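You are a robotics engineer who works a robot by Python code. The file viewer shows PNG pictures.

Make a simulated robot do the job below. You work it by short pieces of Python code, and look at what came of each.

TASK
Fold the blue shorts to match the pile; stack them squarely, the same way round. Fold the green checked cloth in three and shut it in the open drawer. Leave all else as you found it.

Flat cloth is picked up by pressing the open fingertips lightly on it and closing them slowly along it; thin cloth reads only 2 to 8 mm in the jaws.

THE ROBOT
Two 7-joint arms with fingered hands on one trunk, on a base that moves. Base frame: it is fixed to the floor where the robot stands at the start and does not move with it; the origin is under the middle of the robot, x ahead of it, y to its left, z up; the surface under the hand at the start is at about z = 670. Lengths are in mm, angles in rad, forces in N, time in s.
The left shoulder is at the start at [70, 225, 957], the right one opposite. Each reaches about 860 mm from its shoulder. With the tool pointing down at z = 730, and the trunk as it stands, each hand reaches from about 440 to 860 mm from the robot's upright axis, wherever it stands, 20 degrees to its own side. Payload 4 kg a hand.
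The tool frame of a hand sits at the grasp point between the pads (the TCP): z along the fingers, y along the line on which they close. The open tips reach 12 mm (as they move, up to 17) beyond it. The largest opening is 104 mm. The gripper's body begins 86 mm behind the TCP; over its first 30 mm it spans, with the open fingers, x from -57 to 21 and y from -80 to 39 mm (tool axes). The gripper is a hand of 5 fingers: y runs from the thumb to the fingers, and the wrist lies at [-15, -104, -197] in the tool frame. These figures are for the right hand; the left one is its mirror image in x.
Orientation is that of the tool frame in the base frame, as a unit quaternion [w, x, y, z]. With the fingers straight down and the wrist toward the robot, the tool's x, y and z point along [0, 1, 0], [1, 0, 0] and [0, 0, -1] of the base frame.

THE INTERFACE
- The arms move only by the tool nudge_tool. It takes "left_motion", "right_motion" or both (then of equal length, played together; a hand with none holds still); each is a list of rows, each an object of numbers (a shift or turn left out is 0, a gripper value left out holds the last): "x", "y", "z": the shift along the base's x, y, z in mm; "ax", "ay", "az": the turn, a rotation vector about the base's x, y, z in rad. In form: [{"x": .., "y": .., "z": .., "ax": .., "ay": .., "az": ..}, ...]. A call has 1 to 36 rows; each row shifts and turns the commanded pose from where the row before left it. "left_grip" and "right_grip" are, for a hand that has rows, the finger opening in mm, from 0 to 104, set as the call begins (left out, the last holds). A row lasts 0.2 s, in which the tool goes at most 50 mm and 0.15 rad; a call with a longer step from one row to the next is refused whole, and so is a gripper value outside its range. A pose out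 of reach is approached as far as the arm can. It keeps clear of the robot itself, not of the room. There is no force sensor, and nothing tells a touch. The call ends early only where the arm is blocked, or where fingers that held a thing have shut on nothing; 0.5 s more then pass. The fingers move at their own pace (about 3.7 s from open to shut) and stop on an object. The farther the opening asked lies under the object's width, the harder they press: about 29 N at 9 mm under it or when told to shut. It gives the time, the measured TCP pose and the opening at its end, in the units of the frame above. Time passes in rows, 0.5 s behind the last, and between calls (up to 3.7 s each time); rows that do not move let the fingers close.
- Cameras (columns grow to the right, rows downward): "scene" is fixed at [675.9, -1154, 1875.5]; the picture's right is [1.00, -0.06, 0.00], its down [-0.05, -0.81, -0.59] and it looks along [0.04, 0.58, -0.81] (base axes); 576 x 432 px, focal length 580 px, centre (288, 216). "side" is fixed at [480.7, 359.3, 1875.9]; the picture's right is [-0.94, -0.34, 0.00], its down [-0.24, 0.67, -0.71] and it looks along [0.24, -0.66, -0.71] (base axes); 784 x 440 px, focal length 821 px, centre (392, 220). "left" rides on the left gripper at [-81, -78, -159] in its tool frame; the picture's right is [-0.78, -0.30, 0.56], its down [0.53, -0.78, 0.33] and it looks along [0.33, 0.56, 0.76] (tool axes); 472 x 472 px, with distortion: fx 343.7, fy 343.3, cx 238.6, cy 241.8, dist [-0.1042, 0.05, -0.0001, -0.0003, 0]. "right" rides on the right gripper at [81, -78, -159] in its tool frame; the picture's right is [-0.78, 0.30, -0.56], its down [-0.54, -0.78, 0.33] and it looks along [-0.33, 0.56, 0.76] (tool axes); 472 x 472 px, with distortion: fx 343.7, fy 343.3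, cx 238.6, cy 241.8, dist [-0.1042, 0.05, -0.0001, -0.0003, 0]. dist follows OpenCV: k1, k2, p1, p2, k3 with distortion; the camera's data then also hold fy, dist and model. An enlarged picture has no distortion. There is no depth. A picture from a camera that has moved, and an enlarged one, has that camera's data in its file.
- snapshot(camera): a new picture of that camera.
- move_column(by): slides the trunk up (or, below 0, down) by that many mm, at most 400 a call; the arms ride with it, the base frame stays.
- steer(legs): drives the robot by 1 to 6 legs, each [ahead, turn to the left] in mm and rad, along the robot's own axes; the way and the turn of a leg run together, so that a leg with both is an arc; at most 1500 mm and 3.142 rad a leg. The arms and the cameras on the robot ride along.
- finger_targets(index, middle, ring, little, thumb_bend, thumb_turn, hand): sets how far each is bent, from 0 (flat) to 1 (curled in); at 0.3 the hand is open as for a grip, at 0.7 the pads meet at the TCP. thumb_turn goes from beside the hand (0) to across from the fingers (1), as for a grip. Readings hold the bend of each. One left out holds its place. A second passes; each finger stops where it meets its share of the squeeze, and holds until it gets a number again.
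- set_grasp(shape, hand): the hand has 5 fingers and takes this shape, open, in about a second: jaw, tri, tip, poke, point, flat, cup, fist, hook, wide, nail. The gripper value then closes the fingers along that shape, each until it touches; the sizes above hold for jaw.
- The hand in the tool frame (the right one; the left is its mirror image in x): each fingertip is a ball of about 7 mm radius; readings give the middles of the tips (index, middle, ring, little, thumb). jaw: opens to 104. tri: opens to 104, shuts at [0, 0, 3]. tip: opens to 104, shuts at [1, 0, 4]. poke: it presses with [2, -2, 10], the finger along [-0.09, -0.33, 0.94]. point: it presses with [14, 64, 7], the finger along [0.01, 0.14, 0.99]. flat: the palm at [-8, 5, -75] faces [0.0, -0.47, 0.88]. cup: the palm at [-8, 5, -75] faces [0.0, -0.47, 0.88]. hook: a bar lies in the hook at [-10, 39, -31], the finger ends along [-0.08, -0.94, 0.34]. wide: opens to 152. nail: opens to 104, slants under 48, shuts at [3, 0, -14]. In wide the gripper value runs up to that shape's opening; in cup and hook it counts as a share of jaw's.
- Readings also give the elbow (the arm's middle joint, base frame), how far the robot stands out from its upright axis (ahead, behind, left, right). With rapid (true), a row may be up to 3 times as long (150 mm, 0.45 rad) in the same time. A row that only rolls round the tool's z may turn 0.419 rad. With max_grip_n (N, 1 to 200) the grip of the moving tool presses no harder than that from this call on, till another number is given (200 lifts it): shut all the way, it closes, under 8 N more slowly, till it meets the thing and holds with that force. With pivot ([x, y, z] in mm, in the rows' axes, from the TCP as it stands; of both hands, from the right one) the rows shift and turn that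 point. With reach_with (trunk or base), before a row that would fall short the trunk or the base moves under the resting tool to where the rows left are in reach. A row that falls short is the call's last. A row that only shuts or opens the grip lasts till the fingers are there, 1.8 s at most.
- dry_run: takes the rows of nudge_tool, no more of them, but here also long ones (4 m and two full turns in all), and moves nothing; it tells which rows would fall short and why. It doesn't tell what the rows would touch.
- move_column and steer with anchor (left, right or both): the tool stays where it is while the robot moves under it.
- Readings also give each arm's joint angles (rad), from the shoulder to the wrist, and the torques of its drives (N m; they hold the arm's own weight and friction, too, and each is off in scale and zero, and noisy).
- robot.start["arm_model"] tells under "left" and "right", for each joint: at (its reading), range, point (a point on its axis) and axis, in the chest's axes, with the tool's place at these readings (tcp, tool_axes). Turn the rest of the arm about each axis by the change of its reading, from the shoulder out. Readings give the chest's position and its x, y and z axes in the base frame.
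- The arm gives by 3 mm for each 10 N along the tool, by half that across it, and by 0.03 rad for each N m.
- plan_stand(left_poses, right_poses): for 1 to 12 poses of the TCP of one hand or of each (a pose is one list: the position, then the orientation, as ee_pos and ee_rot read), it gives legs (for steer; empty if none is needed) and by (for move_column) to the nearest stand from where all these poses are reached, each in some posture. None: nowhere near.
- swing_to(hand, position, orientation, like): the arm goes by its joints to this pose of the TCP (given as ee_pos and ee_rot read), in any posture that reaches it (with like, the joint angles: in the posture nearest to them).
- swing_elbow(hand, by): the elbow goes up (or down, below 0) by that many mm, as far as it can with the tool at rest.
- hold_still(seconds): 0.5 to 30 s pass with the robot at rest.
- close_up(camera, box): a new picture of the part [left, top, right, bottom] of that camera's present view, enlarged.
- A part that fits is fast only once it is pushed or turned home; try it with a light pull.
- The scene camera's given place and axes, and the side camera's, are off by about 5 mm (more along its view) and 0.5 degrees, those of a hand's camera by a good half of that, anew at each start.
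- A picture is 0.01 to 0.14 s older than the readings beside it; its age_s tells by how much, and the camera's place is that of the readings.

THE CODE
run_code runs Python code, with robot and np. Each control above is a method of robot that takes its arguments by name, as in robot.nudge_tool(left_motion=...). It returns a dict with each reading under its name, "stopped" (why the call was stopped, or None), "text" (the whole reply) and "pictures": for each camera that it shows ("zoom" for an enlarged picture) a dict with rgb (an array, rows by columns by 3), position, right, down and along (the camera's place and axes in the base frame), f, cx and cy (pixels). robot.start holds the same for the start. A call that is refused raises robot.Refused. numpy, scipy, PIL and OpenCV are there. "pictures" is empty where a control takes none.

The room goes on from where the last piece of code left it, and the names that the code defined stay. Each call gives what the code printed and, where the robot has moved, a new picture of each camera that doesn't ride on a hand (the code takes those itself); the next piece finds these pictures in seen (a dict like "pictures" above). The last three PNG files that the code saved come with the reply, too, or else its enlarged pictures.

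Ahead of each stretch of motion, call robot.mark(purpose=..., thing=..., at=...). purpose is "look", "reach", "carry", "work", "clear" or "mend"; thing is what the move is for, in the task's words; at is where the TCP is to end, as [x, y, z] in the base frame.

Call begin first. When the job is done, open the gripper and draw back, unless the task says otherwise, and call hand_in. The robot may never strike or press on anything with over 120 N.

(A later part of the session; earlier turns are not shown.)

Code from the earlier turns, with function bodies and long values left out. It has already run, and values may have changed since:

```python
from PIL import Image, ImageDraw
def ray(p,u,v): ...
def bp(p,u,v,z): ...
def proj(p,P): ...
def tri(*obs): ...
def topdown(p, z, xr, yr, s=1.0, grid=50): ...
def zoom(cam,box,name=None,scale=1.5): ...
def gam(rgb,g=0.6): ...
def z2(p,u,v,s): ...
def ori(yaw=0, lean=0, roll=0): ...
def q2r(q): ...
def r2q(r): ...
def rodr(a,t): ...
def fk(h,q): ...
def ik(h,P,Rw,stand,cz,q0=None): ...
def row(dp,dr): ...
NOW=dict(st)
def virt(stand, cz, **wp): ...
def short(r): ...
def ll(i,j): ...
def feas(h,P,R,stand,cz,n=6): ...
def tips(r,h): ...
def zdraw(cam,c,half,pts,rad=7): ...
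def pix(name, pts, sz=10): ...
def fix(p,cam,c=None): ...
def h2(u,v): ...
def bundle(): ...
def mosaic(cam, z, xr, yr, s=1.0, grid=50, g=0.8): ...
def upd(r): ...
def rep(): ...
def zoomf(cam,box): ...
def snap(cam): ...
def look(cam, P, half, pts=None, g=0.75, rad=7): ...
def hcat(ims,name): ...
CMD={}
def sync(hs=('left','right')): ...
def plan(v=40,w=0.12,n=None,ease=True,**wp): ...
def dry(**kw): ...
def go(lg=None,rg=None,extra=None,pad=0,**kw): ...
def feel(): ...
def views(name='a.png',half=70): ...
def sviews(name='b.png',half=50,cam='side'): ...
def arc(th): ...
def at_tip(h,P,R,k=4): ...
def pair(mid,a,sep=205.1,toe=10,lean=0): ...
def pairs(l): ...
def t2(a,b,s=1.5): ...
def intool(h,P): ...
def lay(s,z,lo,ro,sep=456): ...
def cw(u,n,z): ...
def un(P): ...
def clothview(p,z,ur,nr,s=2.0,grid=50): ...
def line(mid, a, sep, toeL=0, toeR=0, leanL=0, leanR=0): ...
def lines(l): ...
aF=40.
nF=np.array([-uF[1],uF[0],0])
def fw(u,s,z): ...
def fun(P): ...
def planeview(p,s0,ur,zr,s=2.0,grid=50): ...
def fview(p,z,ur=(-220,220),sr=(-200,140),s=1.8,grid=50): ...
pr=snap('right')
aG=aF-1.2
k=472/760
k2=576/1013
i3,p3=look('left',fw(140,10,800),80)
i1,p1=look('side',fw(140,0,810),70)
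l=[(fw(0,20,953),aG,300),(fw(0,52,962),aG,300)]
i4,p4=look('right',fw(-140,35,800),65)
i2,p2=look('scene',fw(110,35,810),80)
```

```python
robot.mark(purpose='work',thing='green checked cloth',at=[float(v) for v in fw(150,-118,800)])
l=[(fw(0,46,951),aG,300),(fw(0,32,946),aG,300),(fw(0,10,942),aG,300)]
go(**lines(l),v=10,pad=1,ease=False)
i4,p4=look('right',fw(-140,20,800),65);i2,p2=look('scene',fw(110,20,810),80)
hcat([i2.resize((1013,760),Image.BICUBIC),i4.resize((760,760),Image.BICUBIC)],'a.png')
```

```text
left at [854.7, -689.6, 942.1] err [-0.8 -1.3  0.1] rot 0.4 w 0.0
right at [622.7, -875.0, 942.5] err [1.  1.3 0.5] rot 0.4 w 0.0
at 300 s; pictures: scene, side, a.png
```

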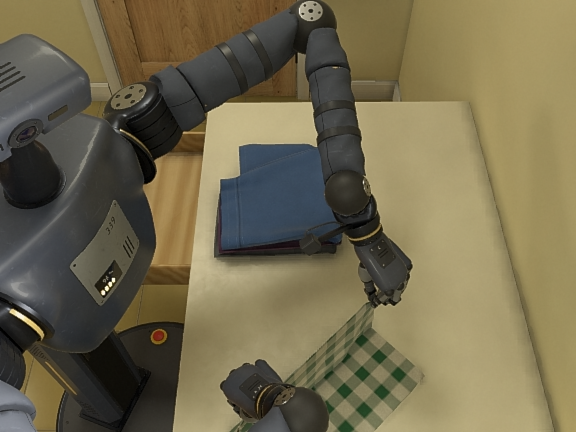

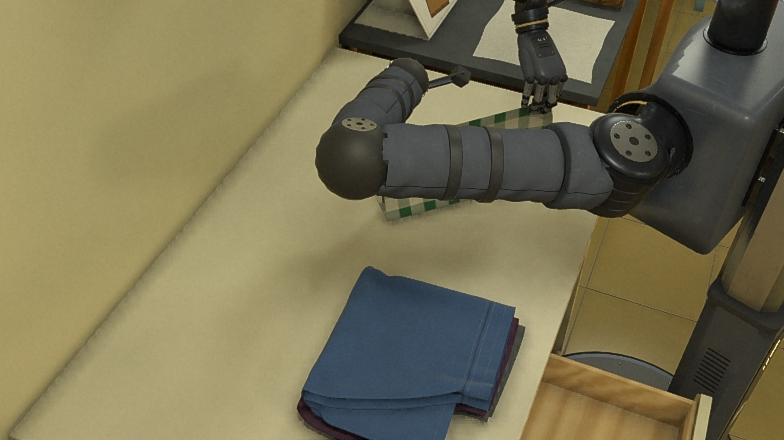

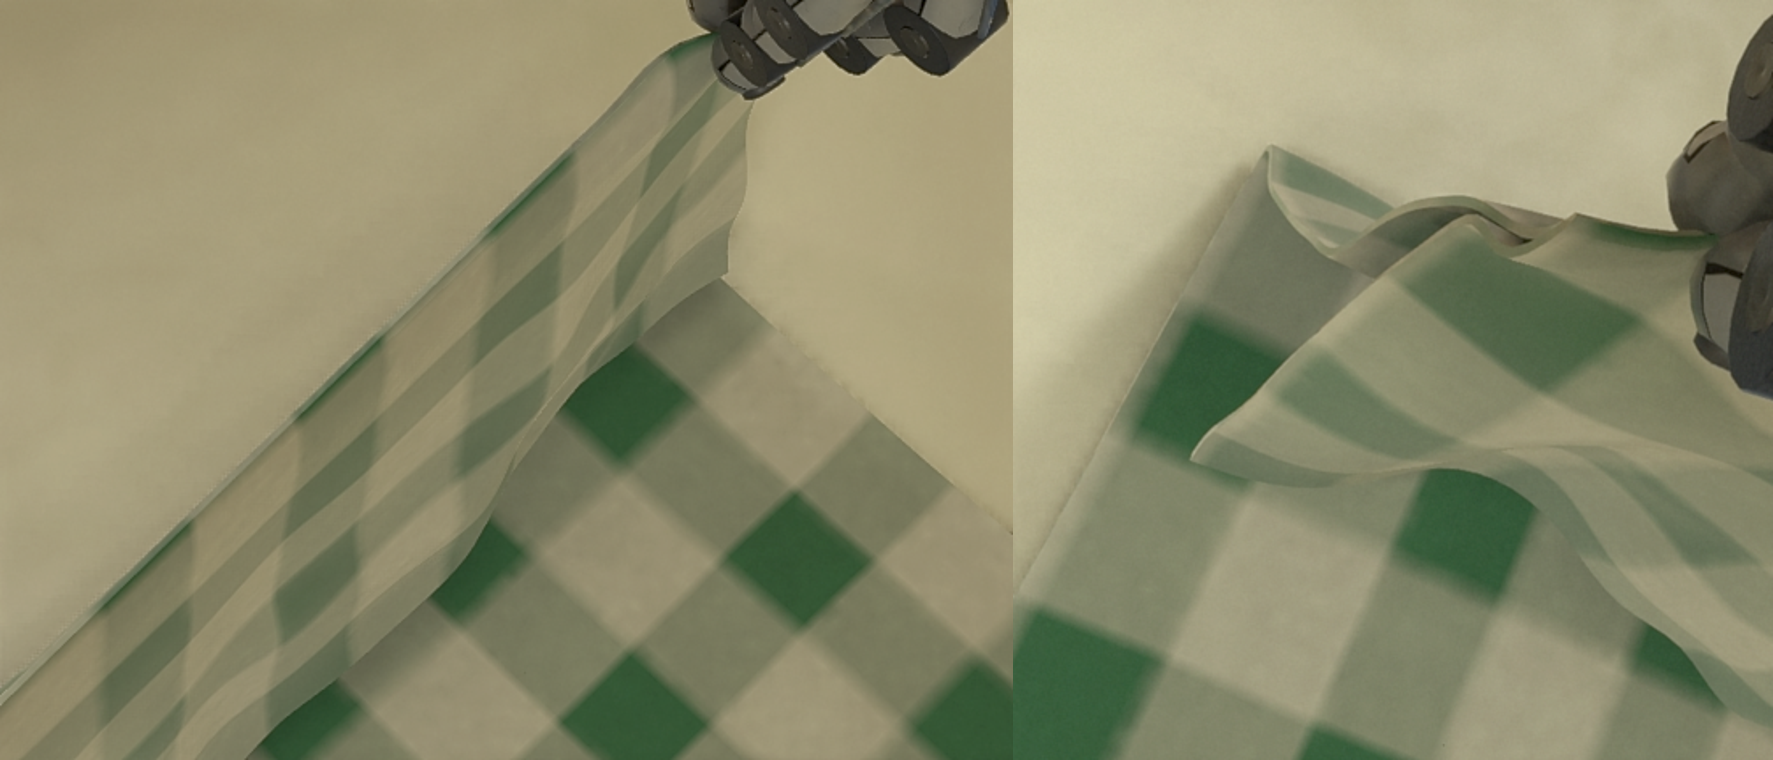

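```python
l=[(fw(0,38,941),aG,300),(fw(0,52,935),aG,300)]
go(**lines(l),v=12,pad=1,ease=False)
i4,p4=look('right',fw(-140,30,800),65);i2,p2=look('scene',fw(110,30,810),80)
hcat([i2.resize((1013,760),Image.BICUBIC),i4.resize((760,760),Image.BICUBIC)],'a.png')
```

```text
left at [828.0, -657.4, 935.1] err [-0.5 -1.2  0.1] rot 0.4 w 0.0
right at [596.6, -843.7, 935.7] err [1.9 0.5 0.7] rot 0.4 w 0.0
at 302 s; pictures: scene, side, a.png
```

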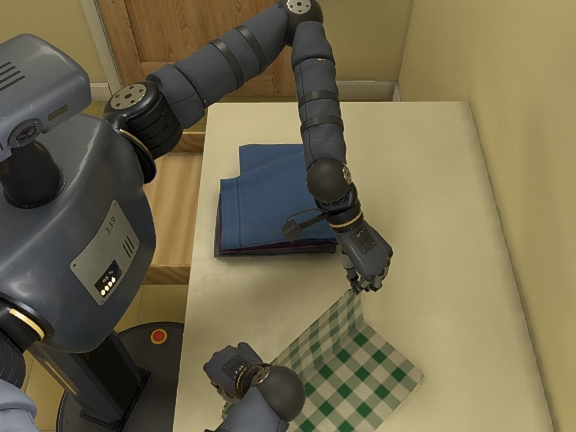

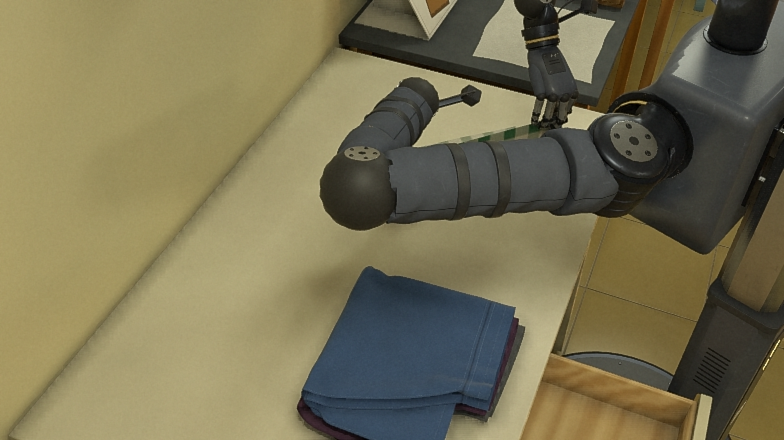

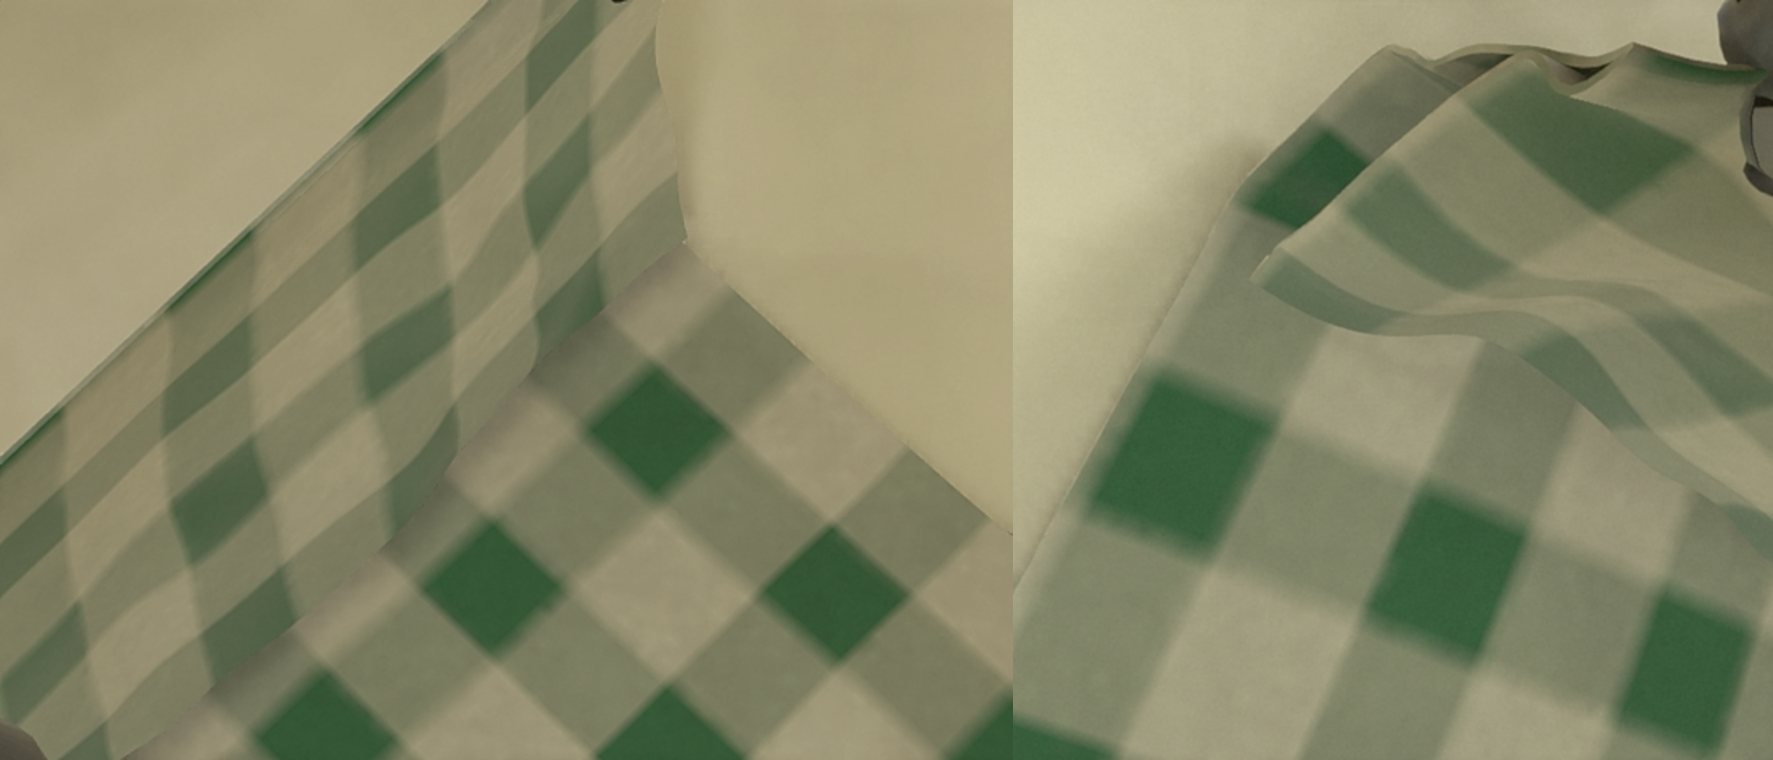

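```python
l=[(fw(0,28,931),aG,300),(fw(0,0,924),aG,300)]
go(**lines(l),v=12,pad=1,ease=False)
i4,p4=look('right',fw(-140,15,800),65);i2,p2=look('scene',fw(110,15,810),80)
hcat([i2.resize((1013,760),Image.BICUBIC),i4.resize((760,760),Image.BICUBIC)],'a.png')
```

```text
left at [861.2, -697.6, 924.0] err [-0.7 -1.6 -0. ] rot 0.4 w 0.0
right at [629.9, -883.3, 925.0] err [1.8 0.7 1. ] rot 0.4 w 0.0
at 305 s; pictures: scene, side, a.png
```

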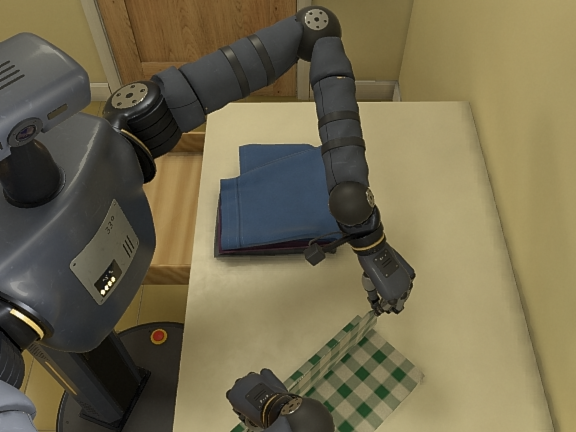

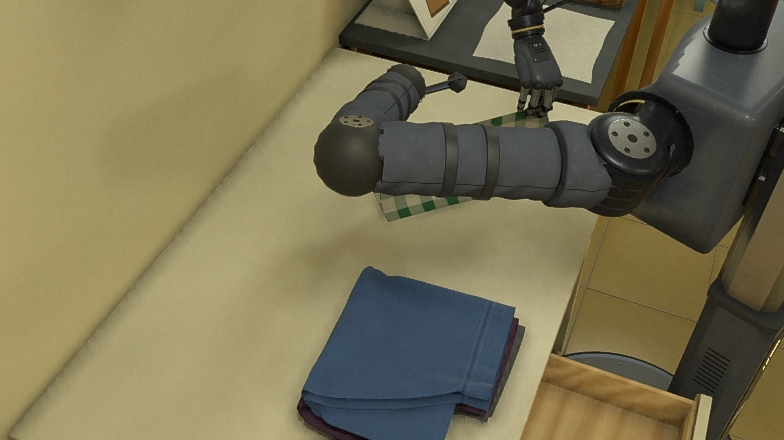

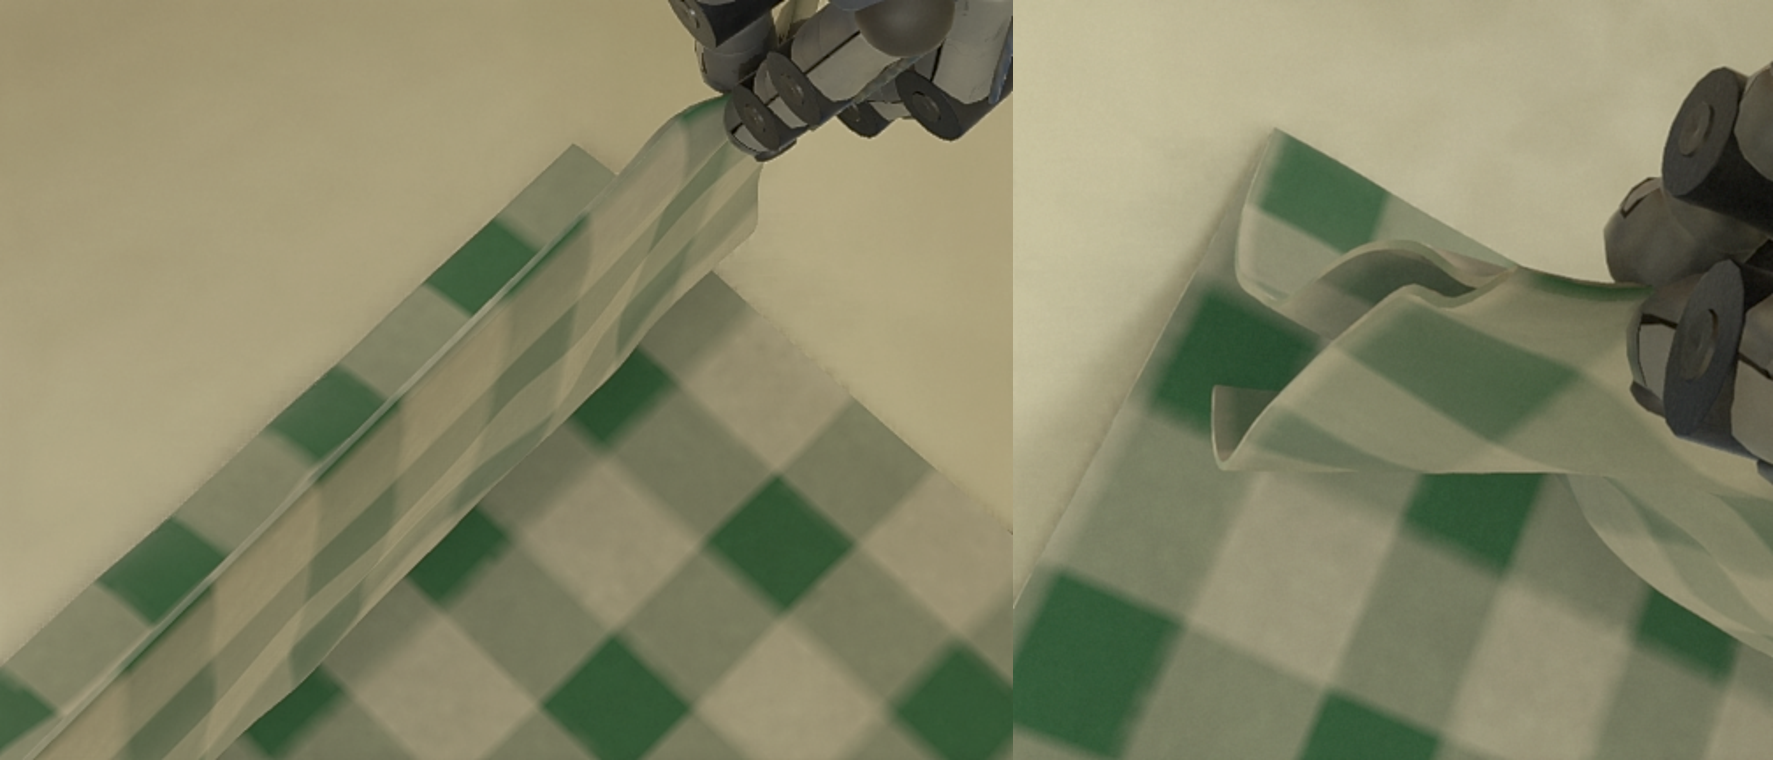

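```python
l=[(fw(0,-6,904),aG,300),(fw(0,-60,853),aG,300),(fw(0,-108,810),aG,300),(fw(0,-121,802),aG,300)]
go(**lines(l),v=16,pad=1)
for h in ('left','right'): print(h,[fun(t) for t in tips(NOW,h)])
i1,p1=look('side',fw(0,-40,790),150);i2,p2=look('scene',fw(40,-40,790),150)
hcat([i1,i2],'a.png')
i3,p3=look('left',fw(130,-90,790),90);i4,p4=look('right',fw(-140,-70,790),110)
hcat([i3.resize((760,760),Image.BICUBIC),i4.resize((760,760),Image.BICUBIC)],'b.png')
hcat([fview(p2,786),fview(p1,786)],'c.png')
```

```text
left at [939.0, -791.0, 802.3] err [-0.7 -2.3  0.3] rot 0.5 w 0.0
right at [707.0, -975.6, 803.3] err [1.1 1.1 1.3] rot 0.4 w 0.0
left [array([ 141. , -130.2,  796.9]), array([ 157.6, -128.9,  798.3]), array([ 174.9, -126.2,  802.3]), array([ 190.4, -127.4,  814.3]), array([ 146.9, -119.4,  798.3])]
right [array([-155.5, -115.5,  799.3]), array([-140. , -115.3,  799.8]), array([-120.9, -118.9,  802.9]), array([-105.1, -117.2,  815.7]), array([-147.4, -123.5,  800.9])]
at 308 s; pictures: scene, side, a.png, b.png, c.png
```

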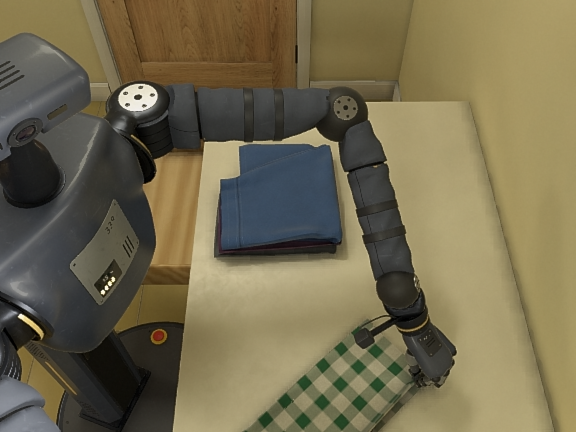

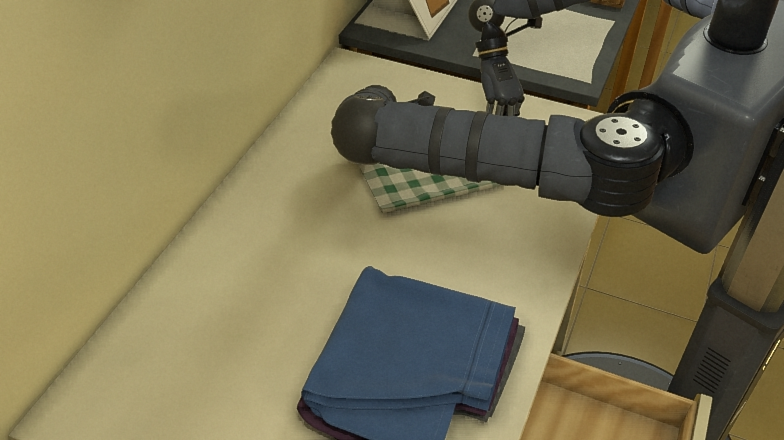

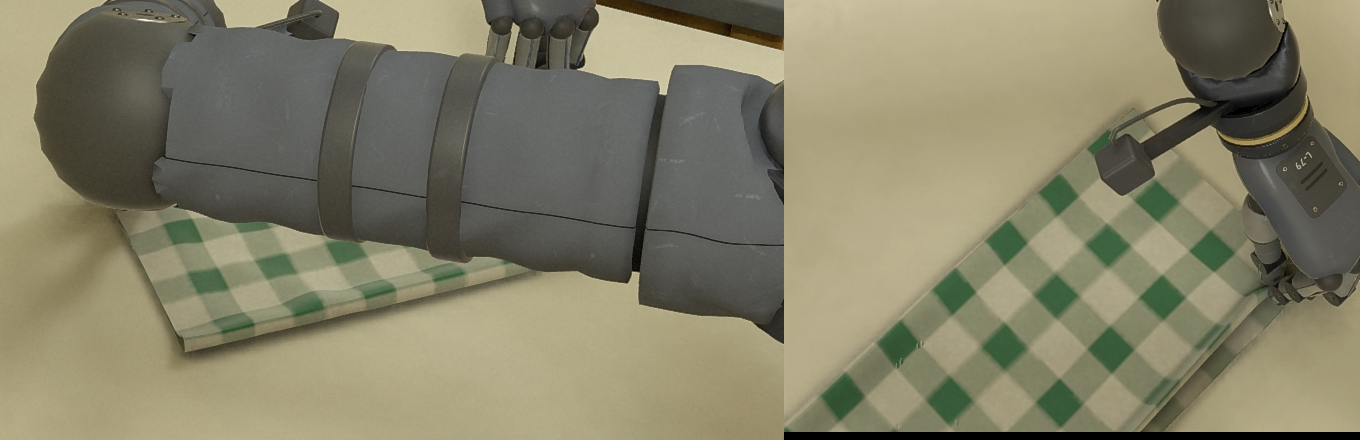

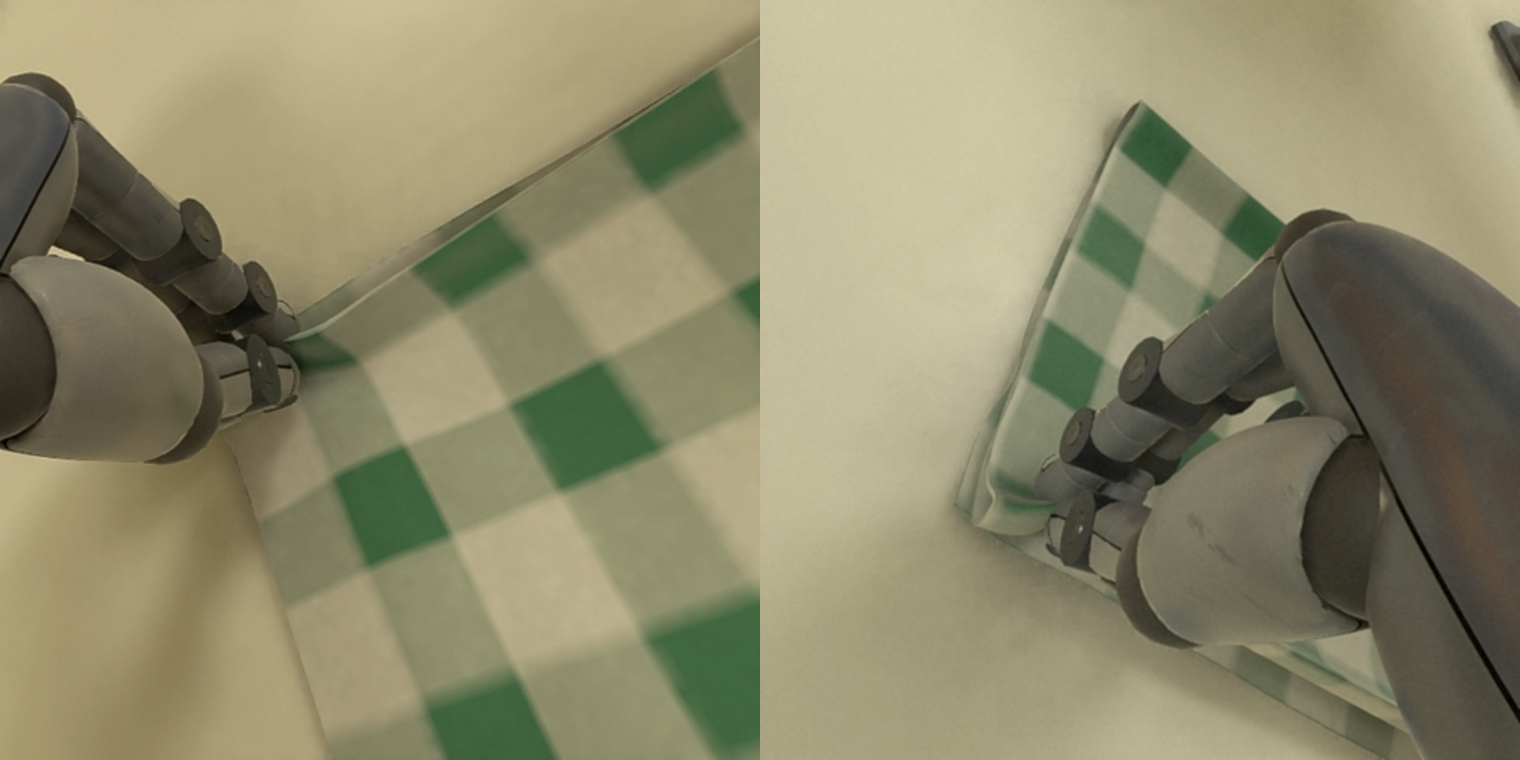

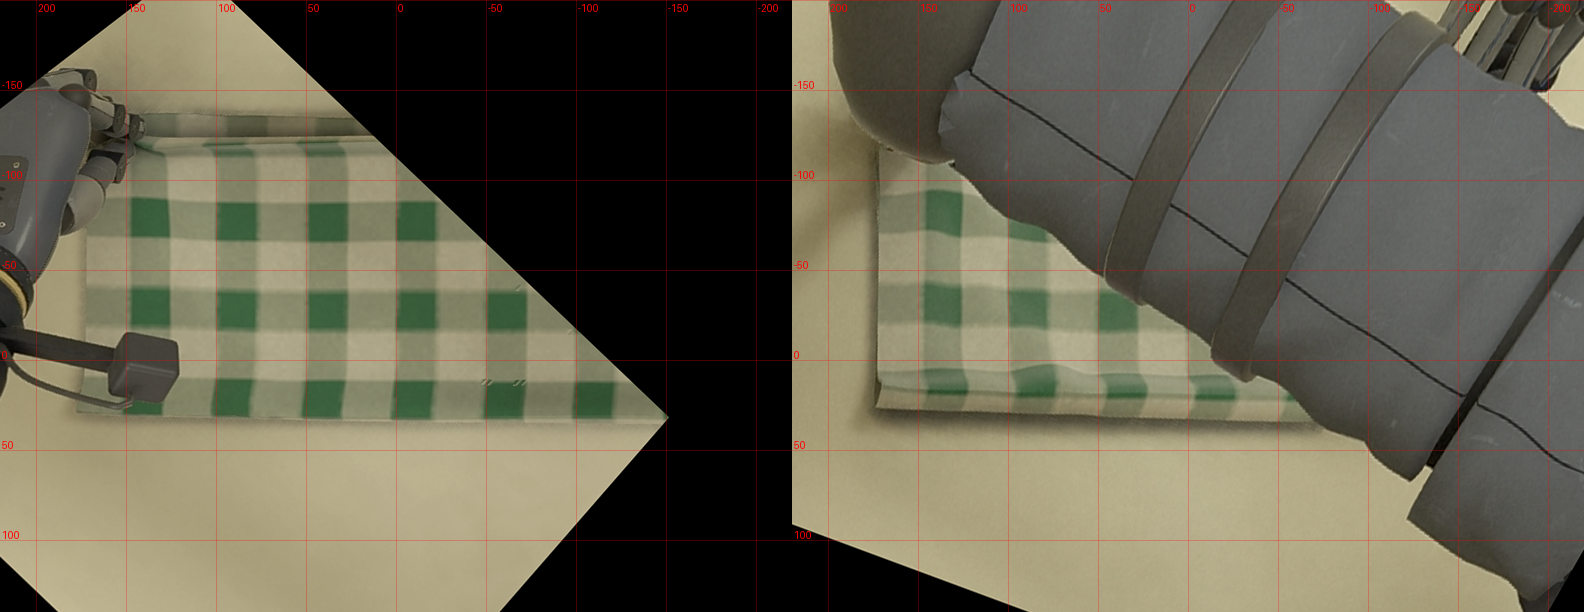

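```python
RLg=ori(aG-90);RRg=ori(aG+90)
robot.mark(purpose='clear',thing='green checked cloth',at=[float(v) for v in fw(147,-120,850)])
pL=CMD['left'][0].copy();pR=CMD['right'][0].copy()
go(lg=40,rg=40,left=[(pL-nF*18,RLg)],right=[(pR-nF*18,RRg)],n=6,ease=False)
robot.mark(purpose='reach',thing='green checked cloth',at=[float(v) for v in fw(-146,-115,835)])
wl=[(pL-nF*22+[0,0,30],RLg),(fw(147,-135,865),RLg),(fw(147,-128,865),RLg),(fw(147,-122,860),RLg),(fw(147,-120,845),RLg)]
wr=[(pR-nF*22+[0,0,30],RRg),(fw(-148,-135,865),ori(aG+55)),(fw(-147,-128,870),ori(aG)),(fw(-146,-120,865),ori(aG-55)),(fw(-146,-115,845),ori(aG-90))]
if dry(left=wl,right=wr,v=30,w=.14):
    go(left=wl,right=wr,v=30,w=.14)
    rep()
    i1,p1=look('side',fw(0,-40,790),150);i2,p2=look('scene',fw(40,-40,790),150)
    hcat([i1,i2],'a.png')
    i3,p3=look('left',fw(130,-110,790),90);i4,p4=look('right',fw(-130,-110,790),90)
    hcat([i3.resize((760,760),Image.BICUBIC),i4.resize((760,760),Image.BICUBIC)],'b.png')
    hcat([fview(snap('left'),786),fview(snap('right'),786)],'c.png')
```

```text
left at [950.8, -803.2, 802.0] err [-0.4 -0.7  0. ] rot 0.3 w 40.6
right at [716.9, -991.2, 801.1] err [-0.5 -0.7 -0.9] rot 0.2 w 41.0
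dry 25 rows: every row is in reach
left at [934.4, -788.6, 844.9] err [-0.3 -1.2 -0.1] rot 0.3 w 40.6
right at [706.9, -971.8, 843.9] err [-0.2  0.1 -1.1] rot 0.3 w 41.0
t 314.8 base [321.7, -641.3, -0.414] chest [322.0, -641.8, 1184.2]
left [934.4, -788.6, 844.9] [0.0, 0.944, 0.331, -0.002] w 40.6 q [1.634, 0.545, -2.119, 1.532, 1.103, -0.536, 0.871] elbow [805.0, -436.0, 1192.0]
right [706.9, -971.8, 843.9] [0.0, 0.943, 0.334, 0.002] w 41.0 q [1.34, 0.658, -1.796, 2.065, 0.632, -1.604, 2.009] elbow [464.0, -1153.0, 1118.0]
at 315 s; pictures: scene, side, a.png, b.png, c.png
```

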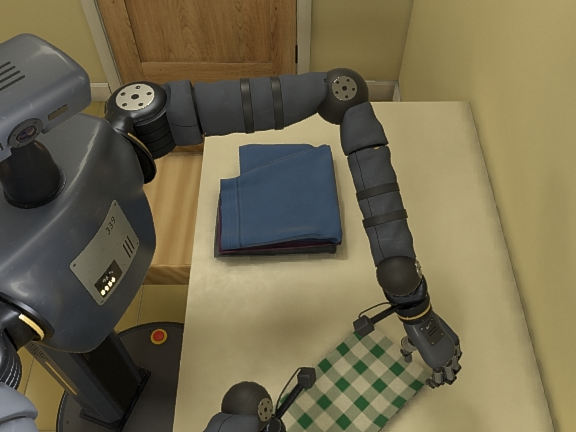

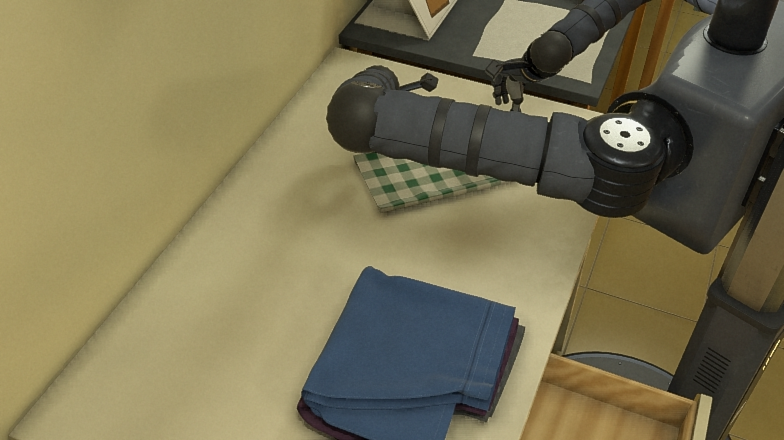

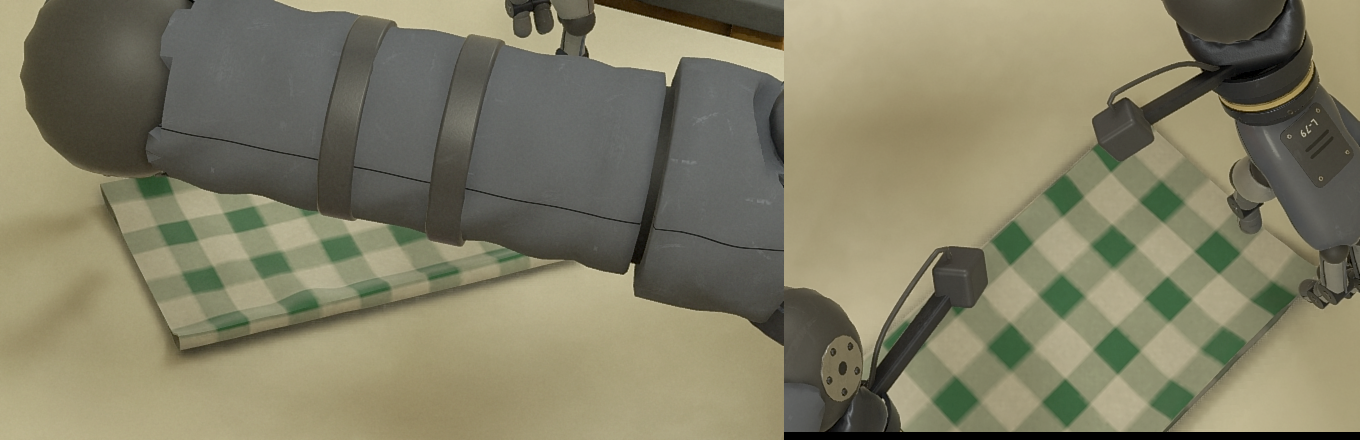

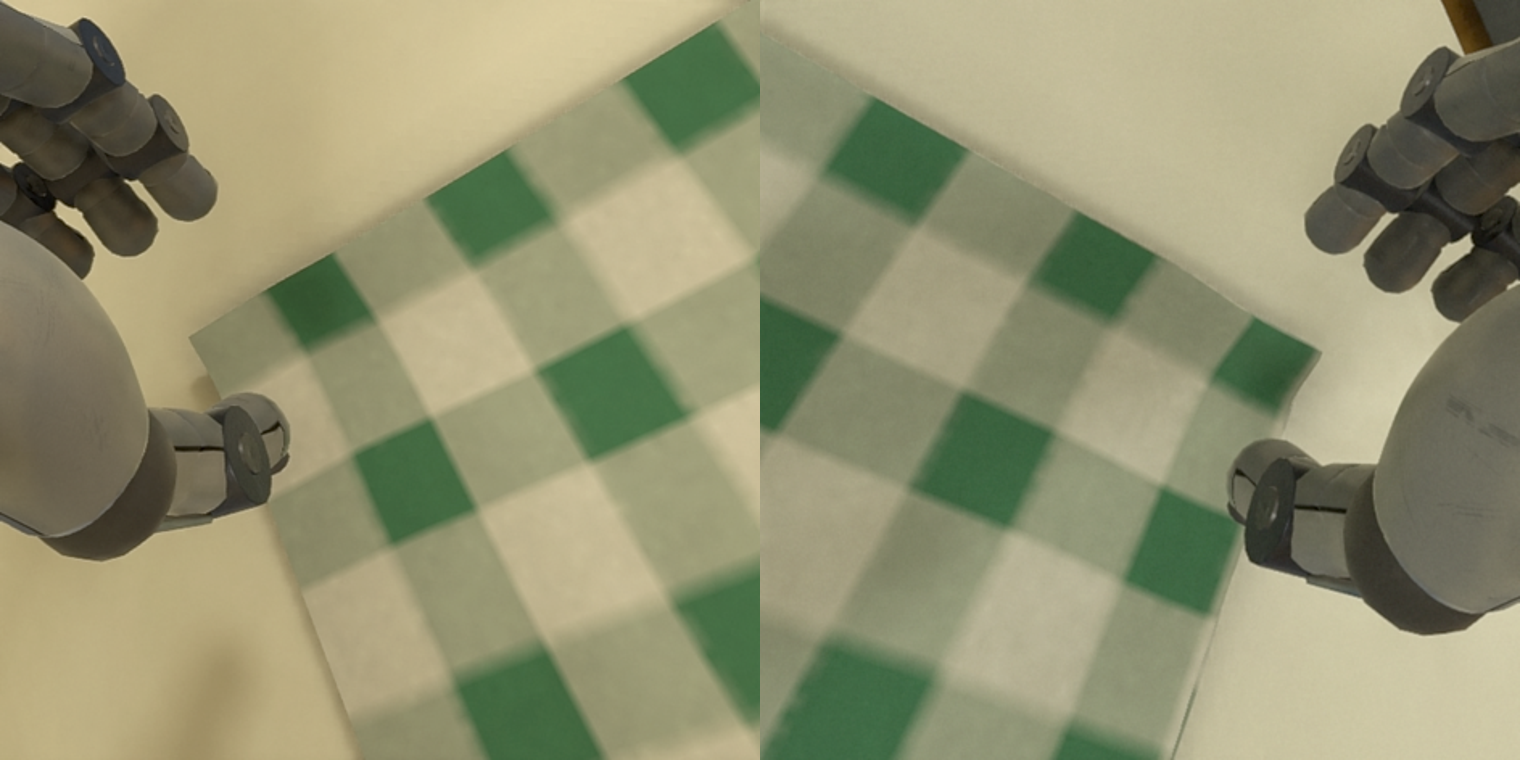

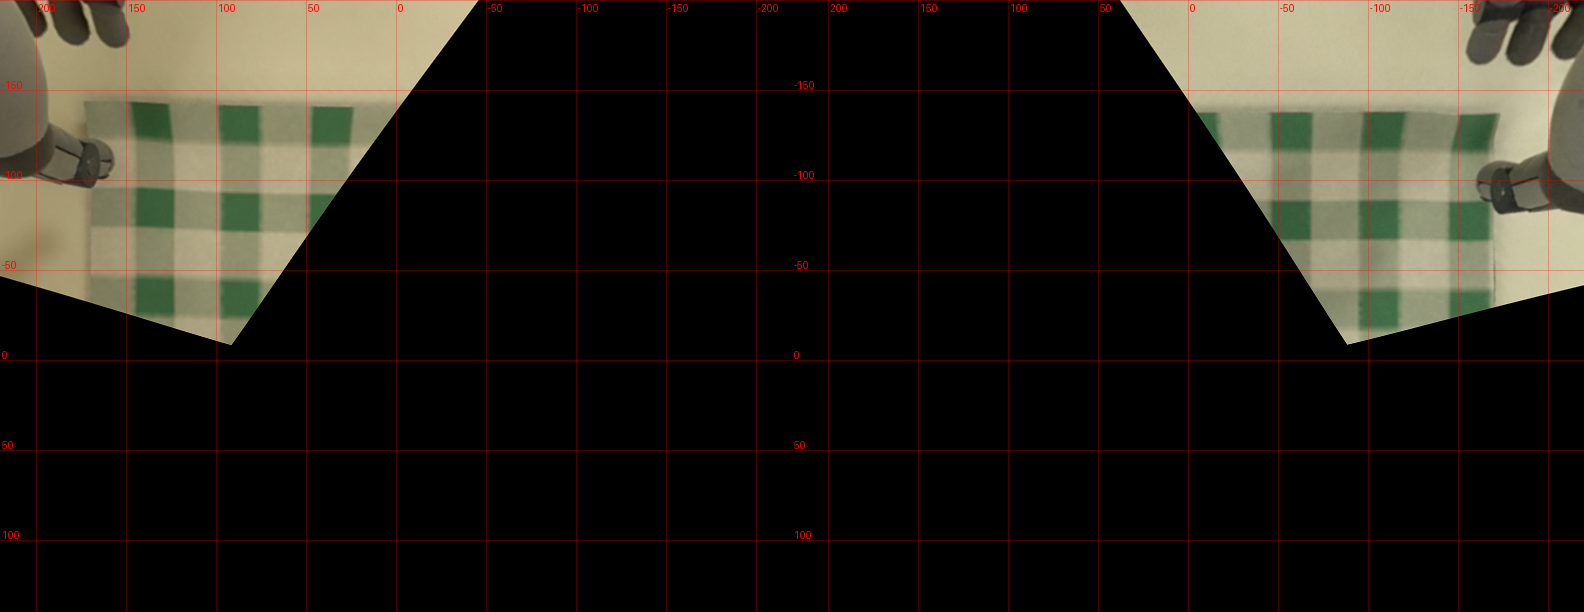

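```python
i1,ps=look('side',(400,-330,720),140);i2,pc=look('scene',(420,-250,720),260)
i1.resize((i1.width*2,i1.height*2),Image.BICUBIC).save('a.png')
i2.resize((i2.width*2,i2.height*2),Image.BICUBIC).save('b.png')
Image.fromarray(gam(pr['rgb'],.75)).crop((200,60,440,240)).resize((1200,900),Image.BICUBIC).save('c.png')
prd=pr
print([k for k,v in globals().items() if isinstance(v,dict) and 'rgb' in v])
```

```text
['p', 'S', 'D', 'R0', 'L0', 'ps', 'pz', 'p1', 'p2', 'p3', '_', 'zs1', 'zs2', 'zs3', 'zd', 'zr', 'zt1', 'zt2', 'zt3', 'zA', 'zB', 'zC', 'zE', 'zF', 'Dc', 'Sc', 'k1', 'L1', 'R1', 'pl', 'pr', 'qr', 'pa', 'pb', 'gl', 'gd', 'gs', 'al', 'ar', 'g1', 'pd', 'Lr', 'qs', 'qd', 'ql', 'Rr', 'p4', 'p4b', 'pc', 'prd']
at 315 s; pictures: a.png, b.png, c.png
```

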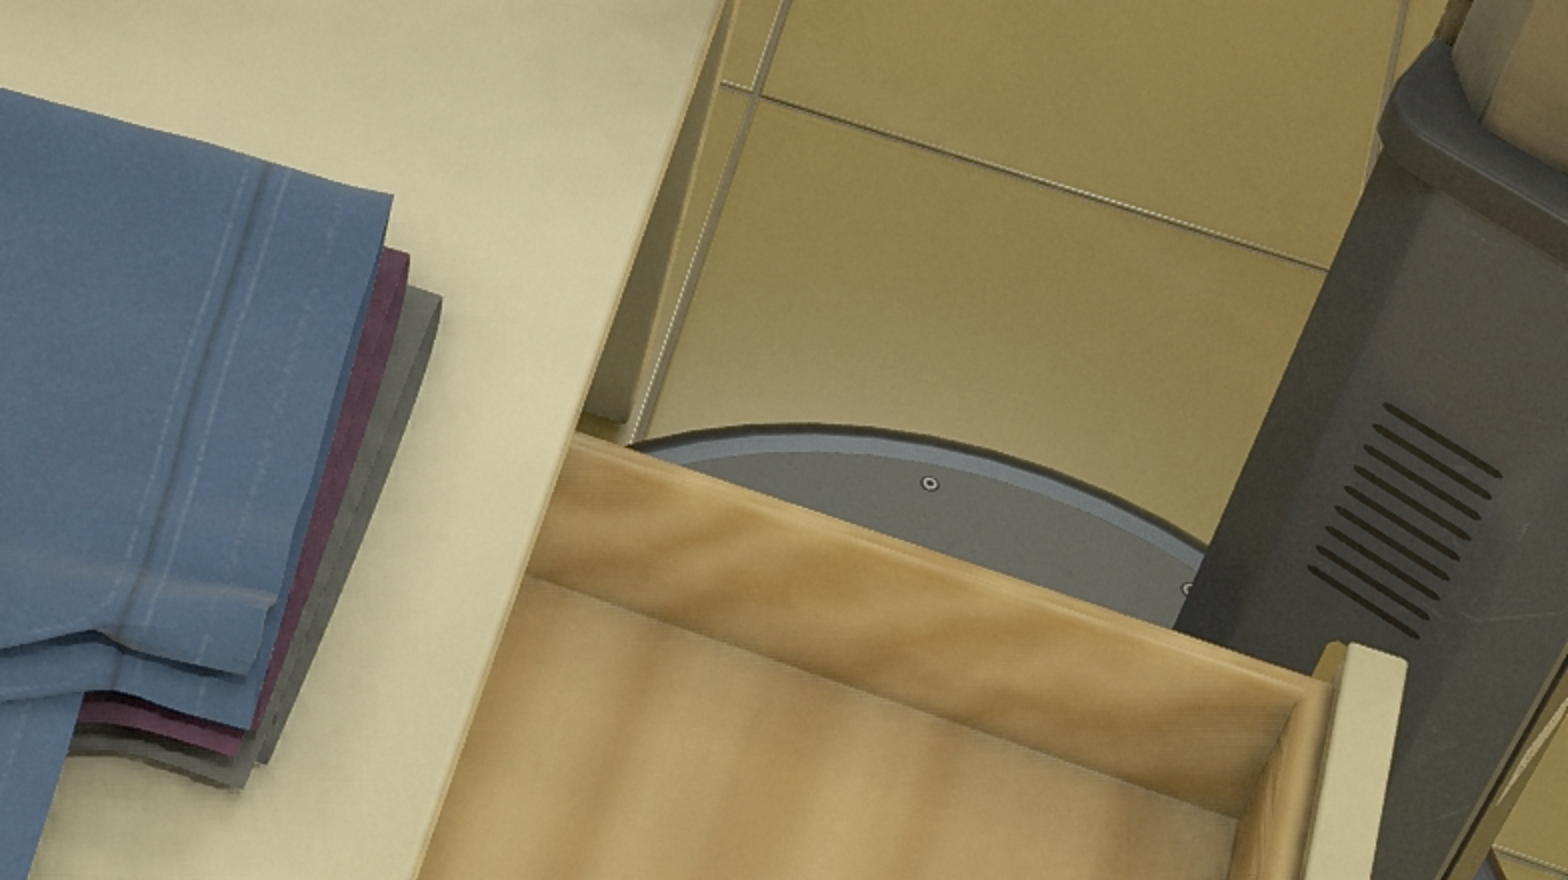

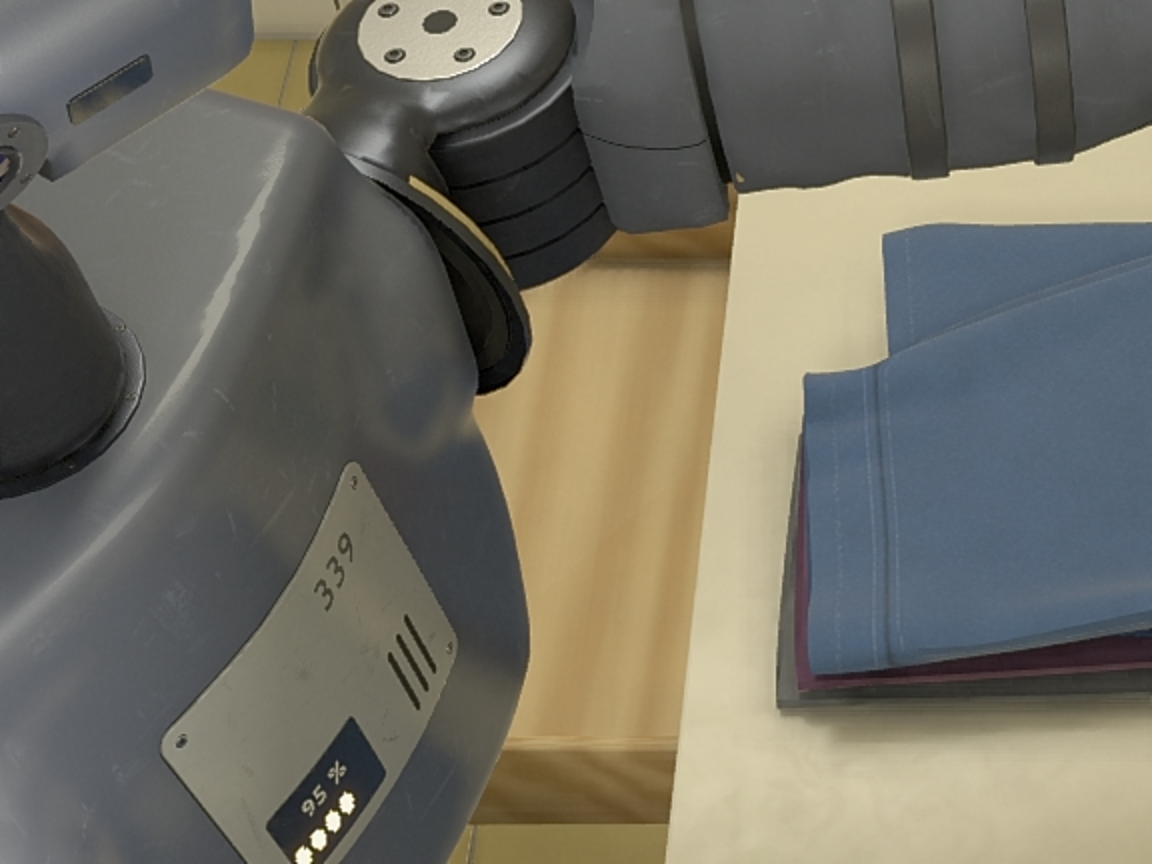

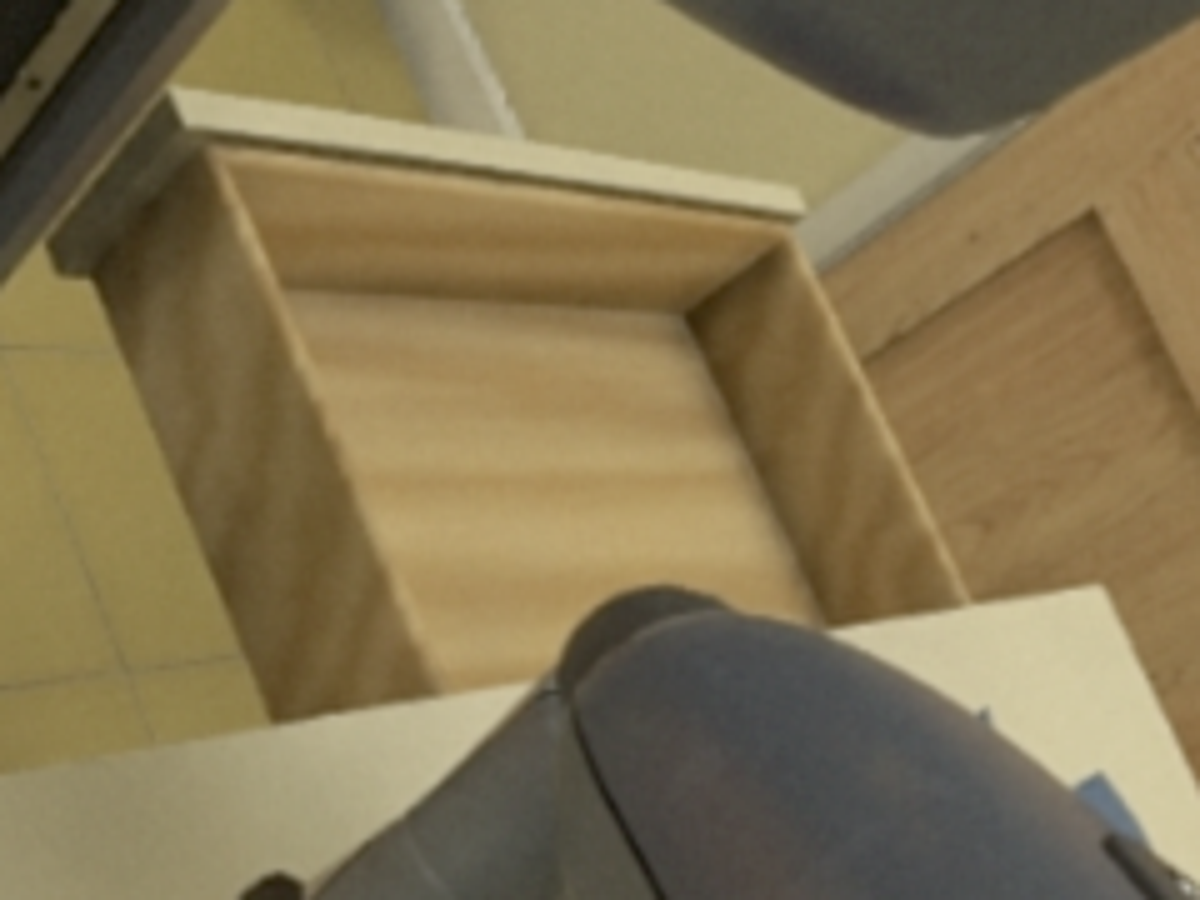

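```python
rc=lambda u,v:(prd,u/5+200-.4,v/5+60-.4)
sc=lambda u,v:(ps,u/2,v/2)
A_=tri(sc(1350,643),rc(185,126));B_=tri(sc(1408,661),rc(170,86));C_=tri(sc(1298,705),rc(218,160))
print('panel inner top',A_,'panel outer top',B_,'box inner top',C_)
zr_=C_[0][2];zp=(A_[0][2]+B_[0][2])/2
for z in (660,665,670,675,680): print(z,bp(*sc(1235,820),z).round(1),bp(*rc(686,315),z).round(1),bp(*sc(530,575),z).round(1),bp(pc,660/2,264/2,z).round(1))
print('left inner top',bp(*rc(785,240),zr_).round(1),'panel left',bp(*rc(805,212),zp).round(1),bp(*rc(797,188),zp).round(1))
print('right rim at table',bp(*sc(573,443),zr_).round(1),bp(pc,600/2,738/2,zr_).round(1),bp(pc,600/2,750/2,zr_).round(1))
print('table edge',[bp(*sc(*q),781).round(1) for q in ((720,0),(575,420),(412,878))],[bp(pc,q[0]/2,q[1]/2,781).round(1) for q in ((737,196),(667,860))])
print('panel bottom',tri(rc(50,245),(dict(prd,position=B_[0]+[0,0,500],along=np.array([0,0,-1.]),right=np.array([1.,0,0]),down=np.array([0,-1.,0])),prd['cx'],prd['cy'])))
print(NOW.keys());print([ (k,NOW[k]) for k in NOW if 'stand' in k or 'out' in k])
```

```text
panel inner top (array([ 256.1, -482. ,  749.1]), [0.7, 0.7]) panel outer top (array([ 238.9, -480.8,  749.9]), [0.7, 0.7]) box inner top (array([ 265.3, -462. ,  739.8]), [2.9, 2.9])
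660 [ 268.2 -467.6  660. ] [283.3 -32.9 660. ] [ 501.9 -482.7  660. ] [453.2 -67.6 660. ]
665 [ 269.1 -464.2  665. ] [286.5 -42.8 665. ] [ 501.8 -479.2  665. ] [454.1 -72.1 665. ]
670 [ 270.  -460.8  670. ] [289.7 -52.7 670. ] [ 501.7 -475.7  670. ] [455.  -76.6 670. ]
675 [ 270.8 -457.4  675. ] [292.9 -62.6 675. ] [ 501.7 -472.3  675. ] [455.9 -81.1 675. ]
680 [ 271.7 -454.   680. ] [296.1 -72.5 680. ] [ 501.6 -468.8  680. ] [456.8 -85.6 680. ]
left inner top [289.6 -52.7 739.8] panel left [278.4 -36.2 749.5] [262.9 -30.7 749.5]
right rim at table [ 498.2 -481.4  739.8] [ 449.1 -472.4  739.8] [ 449.5 -479.8  739.8]
table edge [array([ 488.2, -648.2,  781. ]), array([ 498.8, -459.6,  781. ]), array([ 509.8, -286.7,  781. ])] [array([ 519.2, -124.9,  781. ]), array([ 494.1, -569.7,  781. ])]
panel bottom (array([ 239.7, -480.2,  658.2]), [1.0, 1.0])
dict_keys(['stopped', 'text', 'time_s', 'left_ee_pos', 'left_ee_rot', 'left_gripper_width', 'left_shape', 'left_bend', 'left_fingertips', 'left_joint angles', 'left_joint torques', 'left_elbow', 'right_ee_pos', 'right_ee_rot', 'right_gripper_width', 'right_shape', 'right_bend', 'right_fingertips', 'right_joint angles', 'right_joint torques', 'right_elbow', 'trunk travel left (down, up)', 'robot x, y, heading', 'stands out', 'chest position', 'chest axes', 'pictures', 'arm_model', "left joints allow a turn about the tool's z of", "right joints allow a turn about the tool's z of", 'right hand out of reach, approached as far as the arm can'])
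[('stands out', [690.0, 270.0, 460.0, 480.0]), ("left joints allow a turn about the tool's z of", [0.175, -2.443]), ("right joints allow a turn about the tool's z of", [1.222, -1.396]), ('right hand out of reach, approached as far as the arm can', 'row 1')]
at 315 s; pictures: none, as the robot has not moved
```

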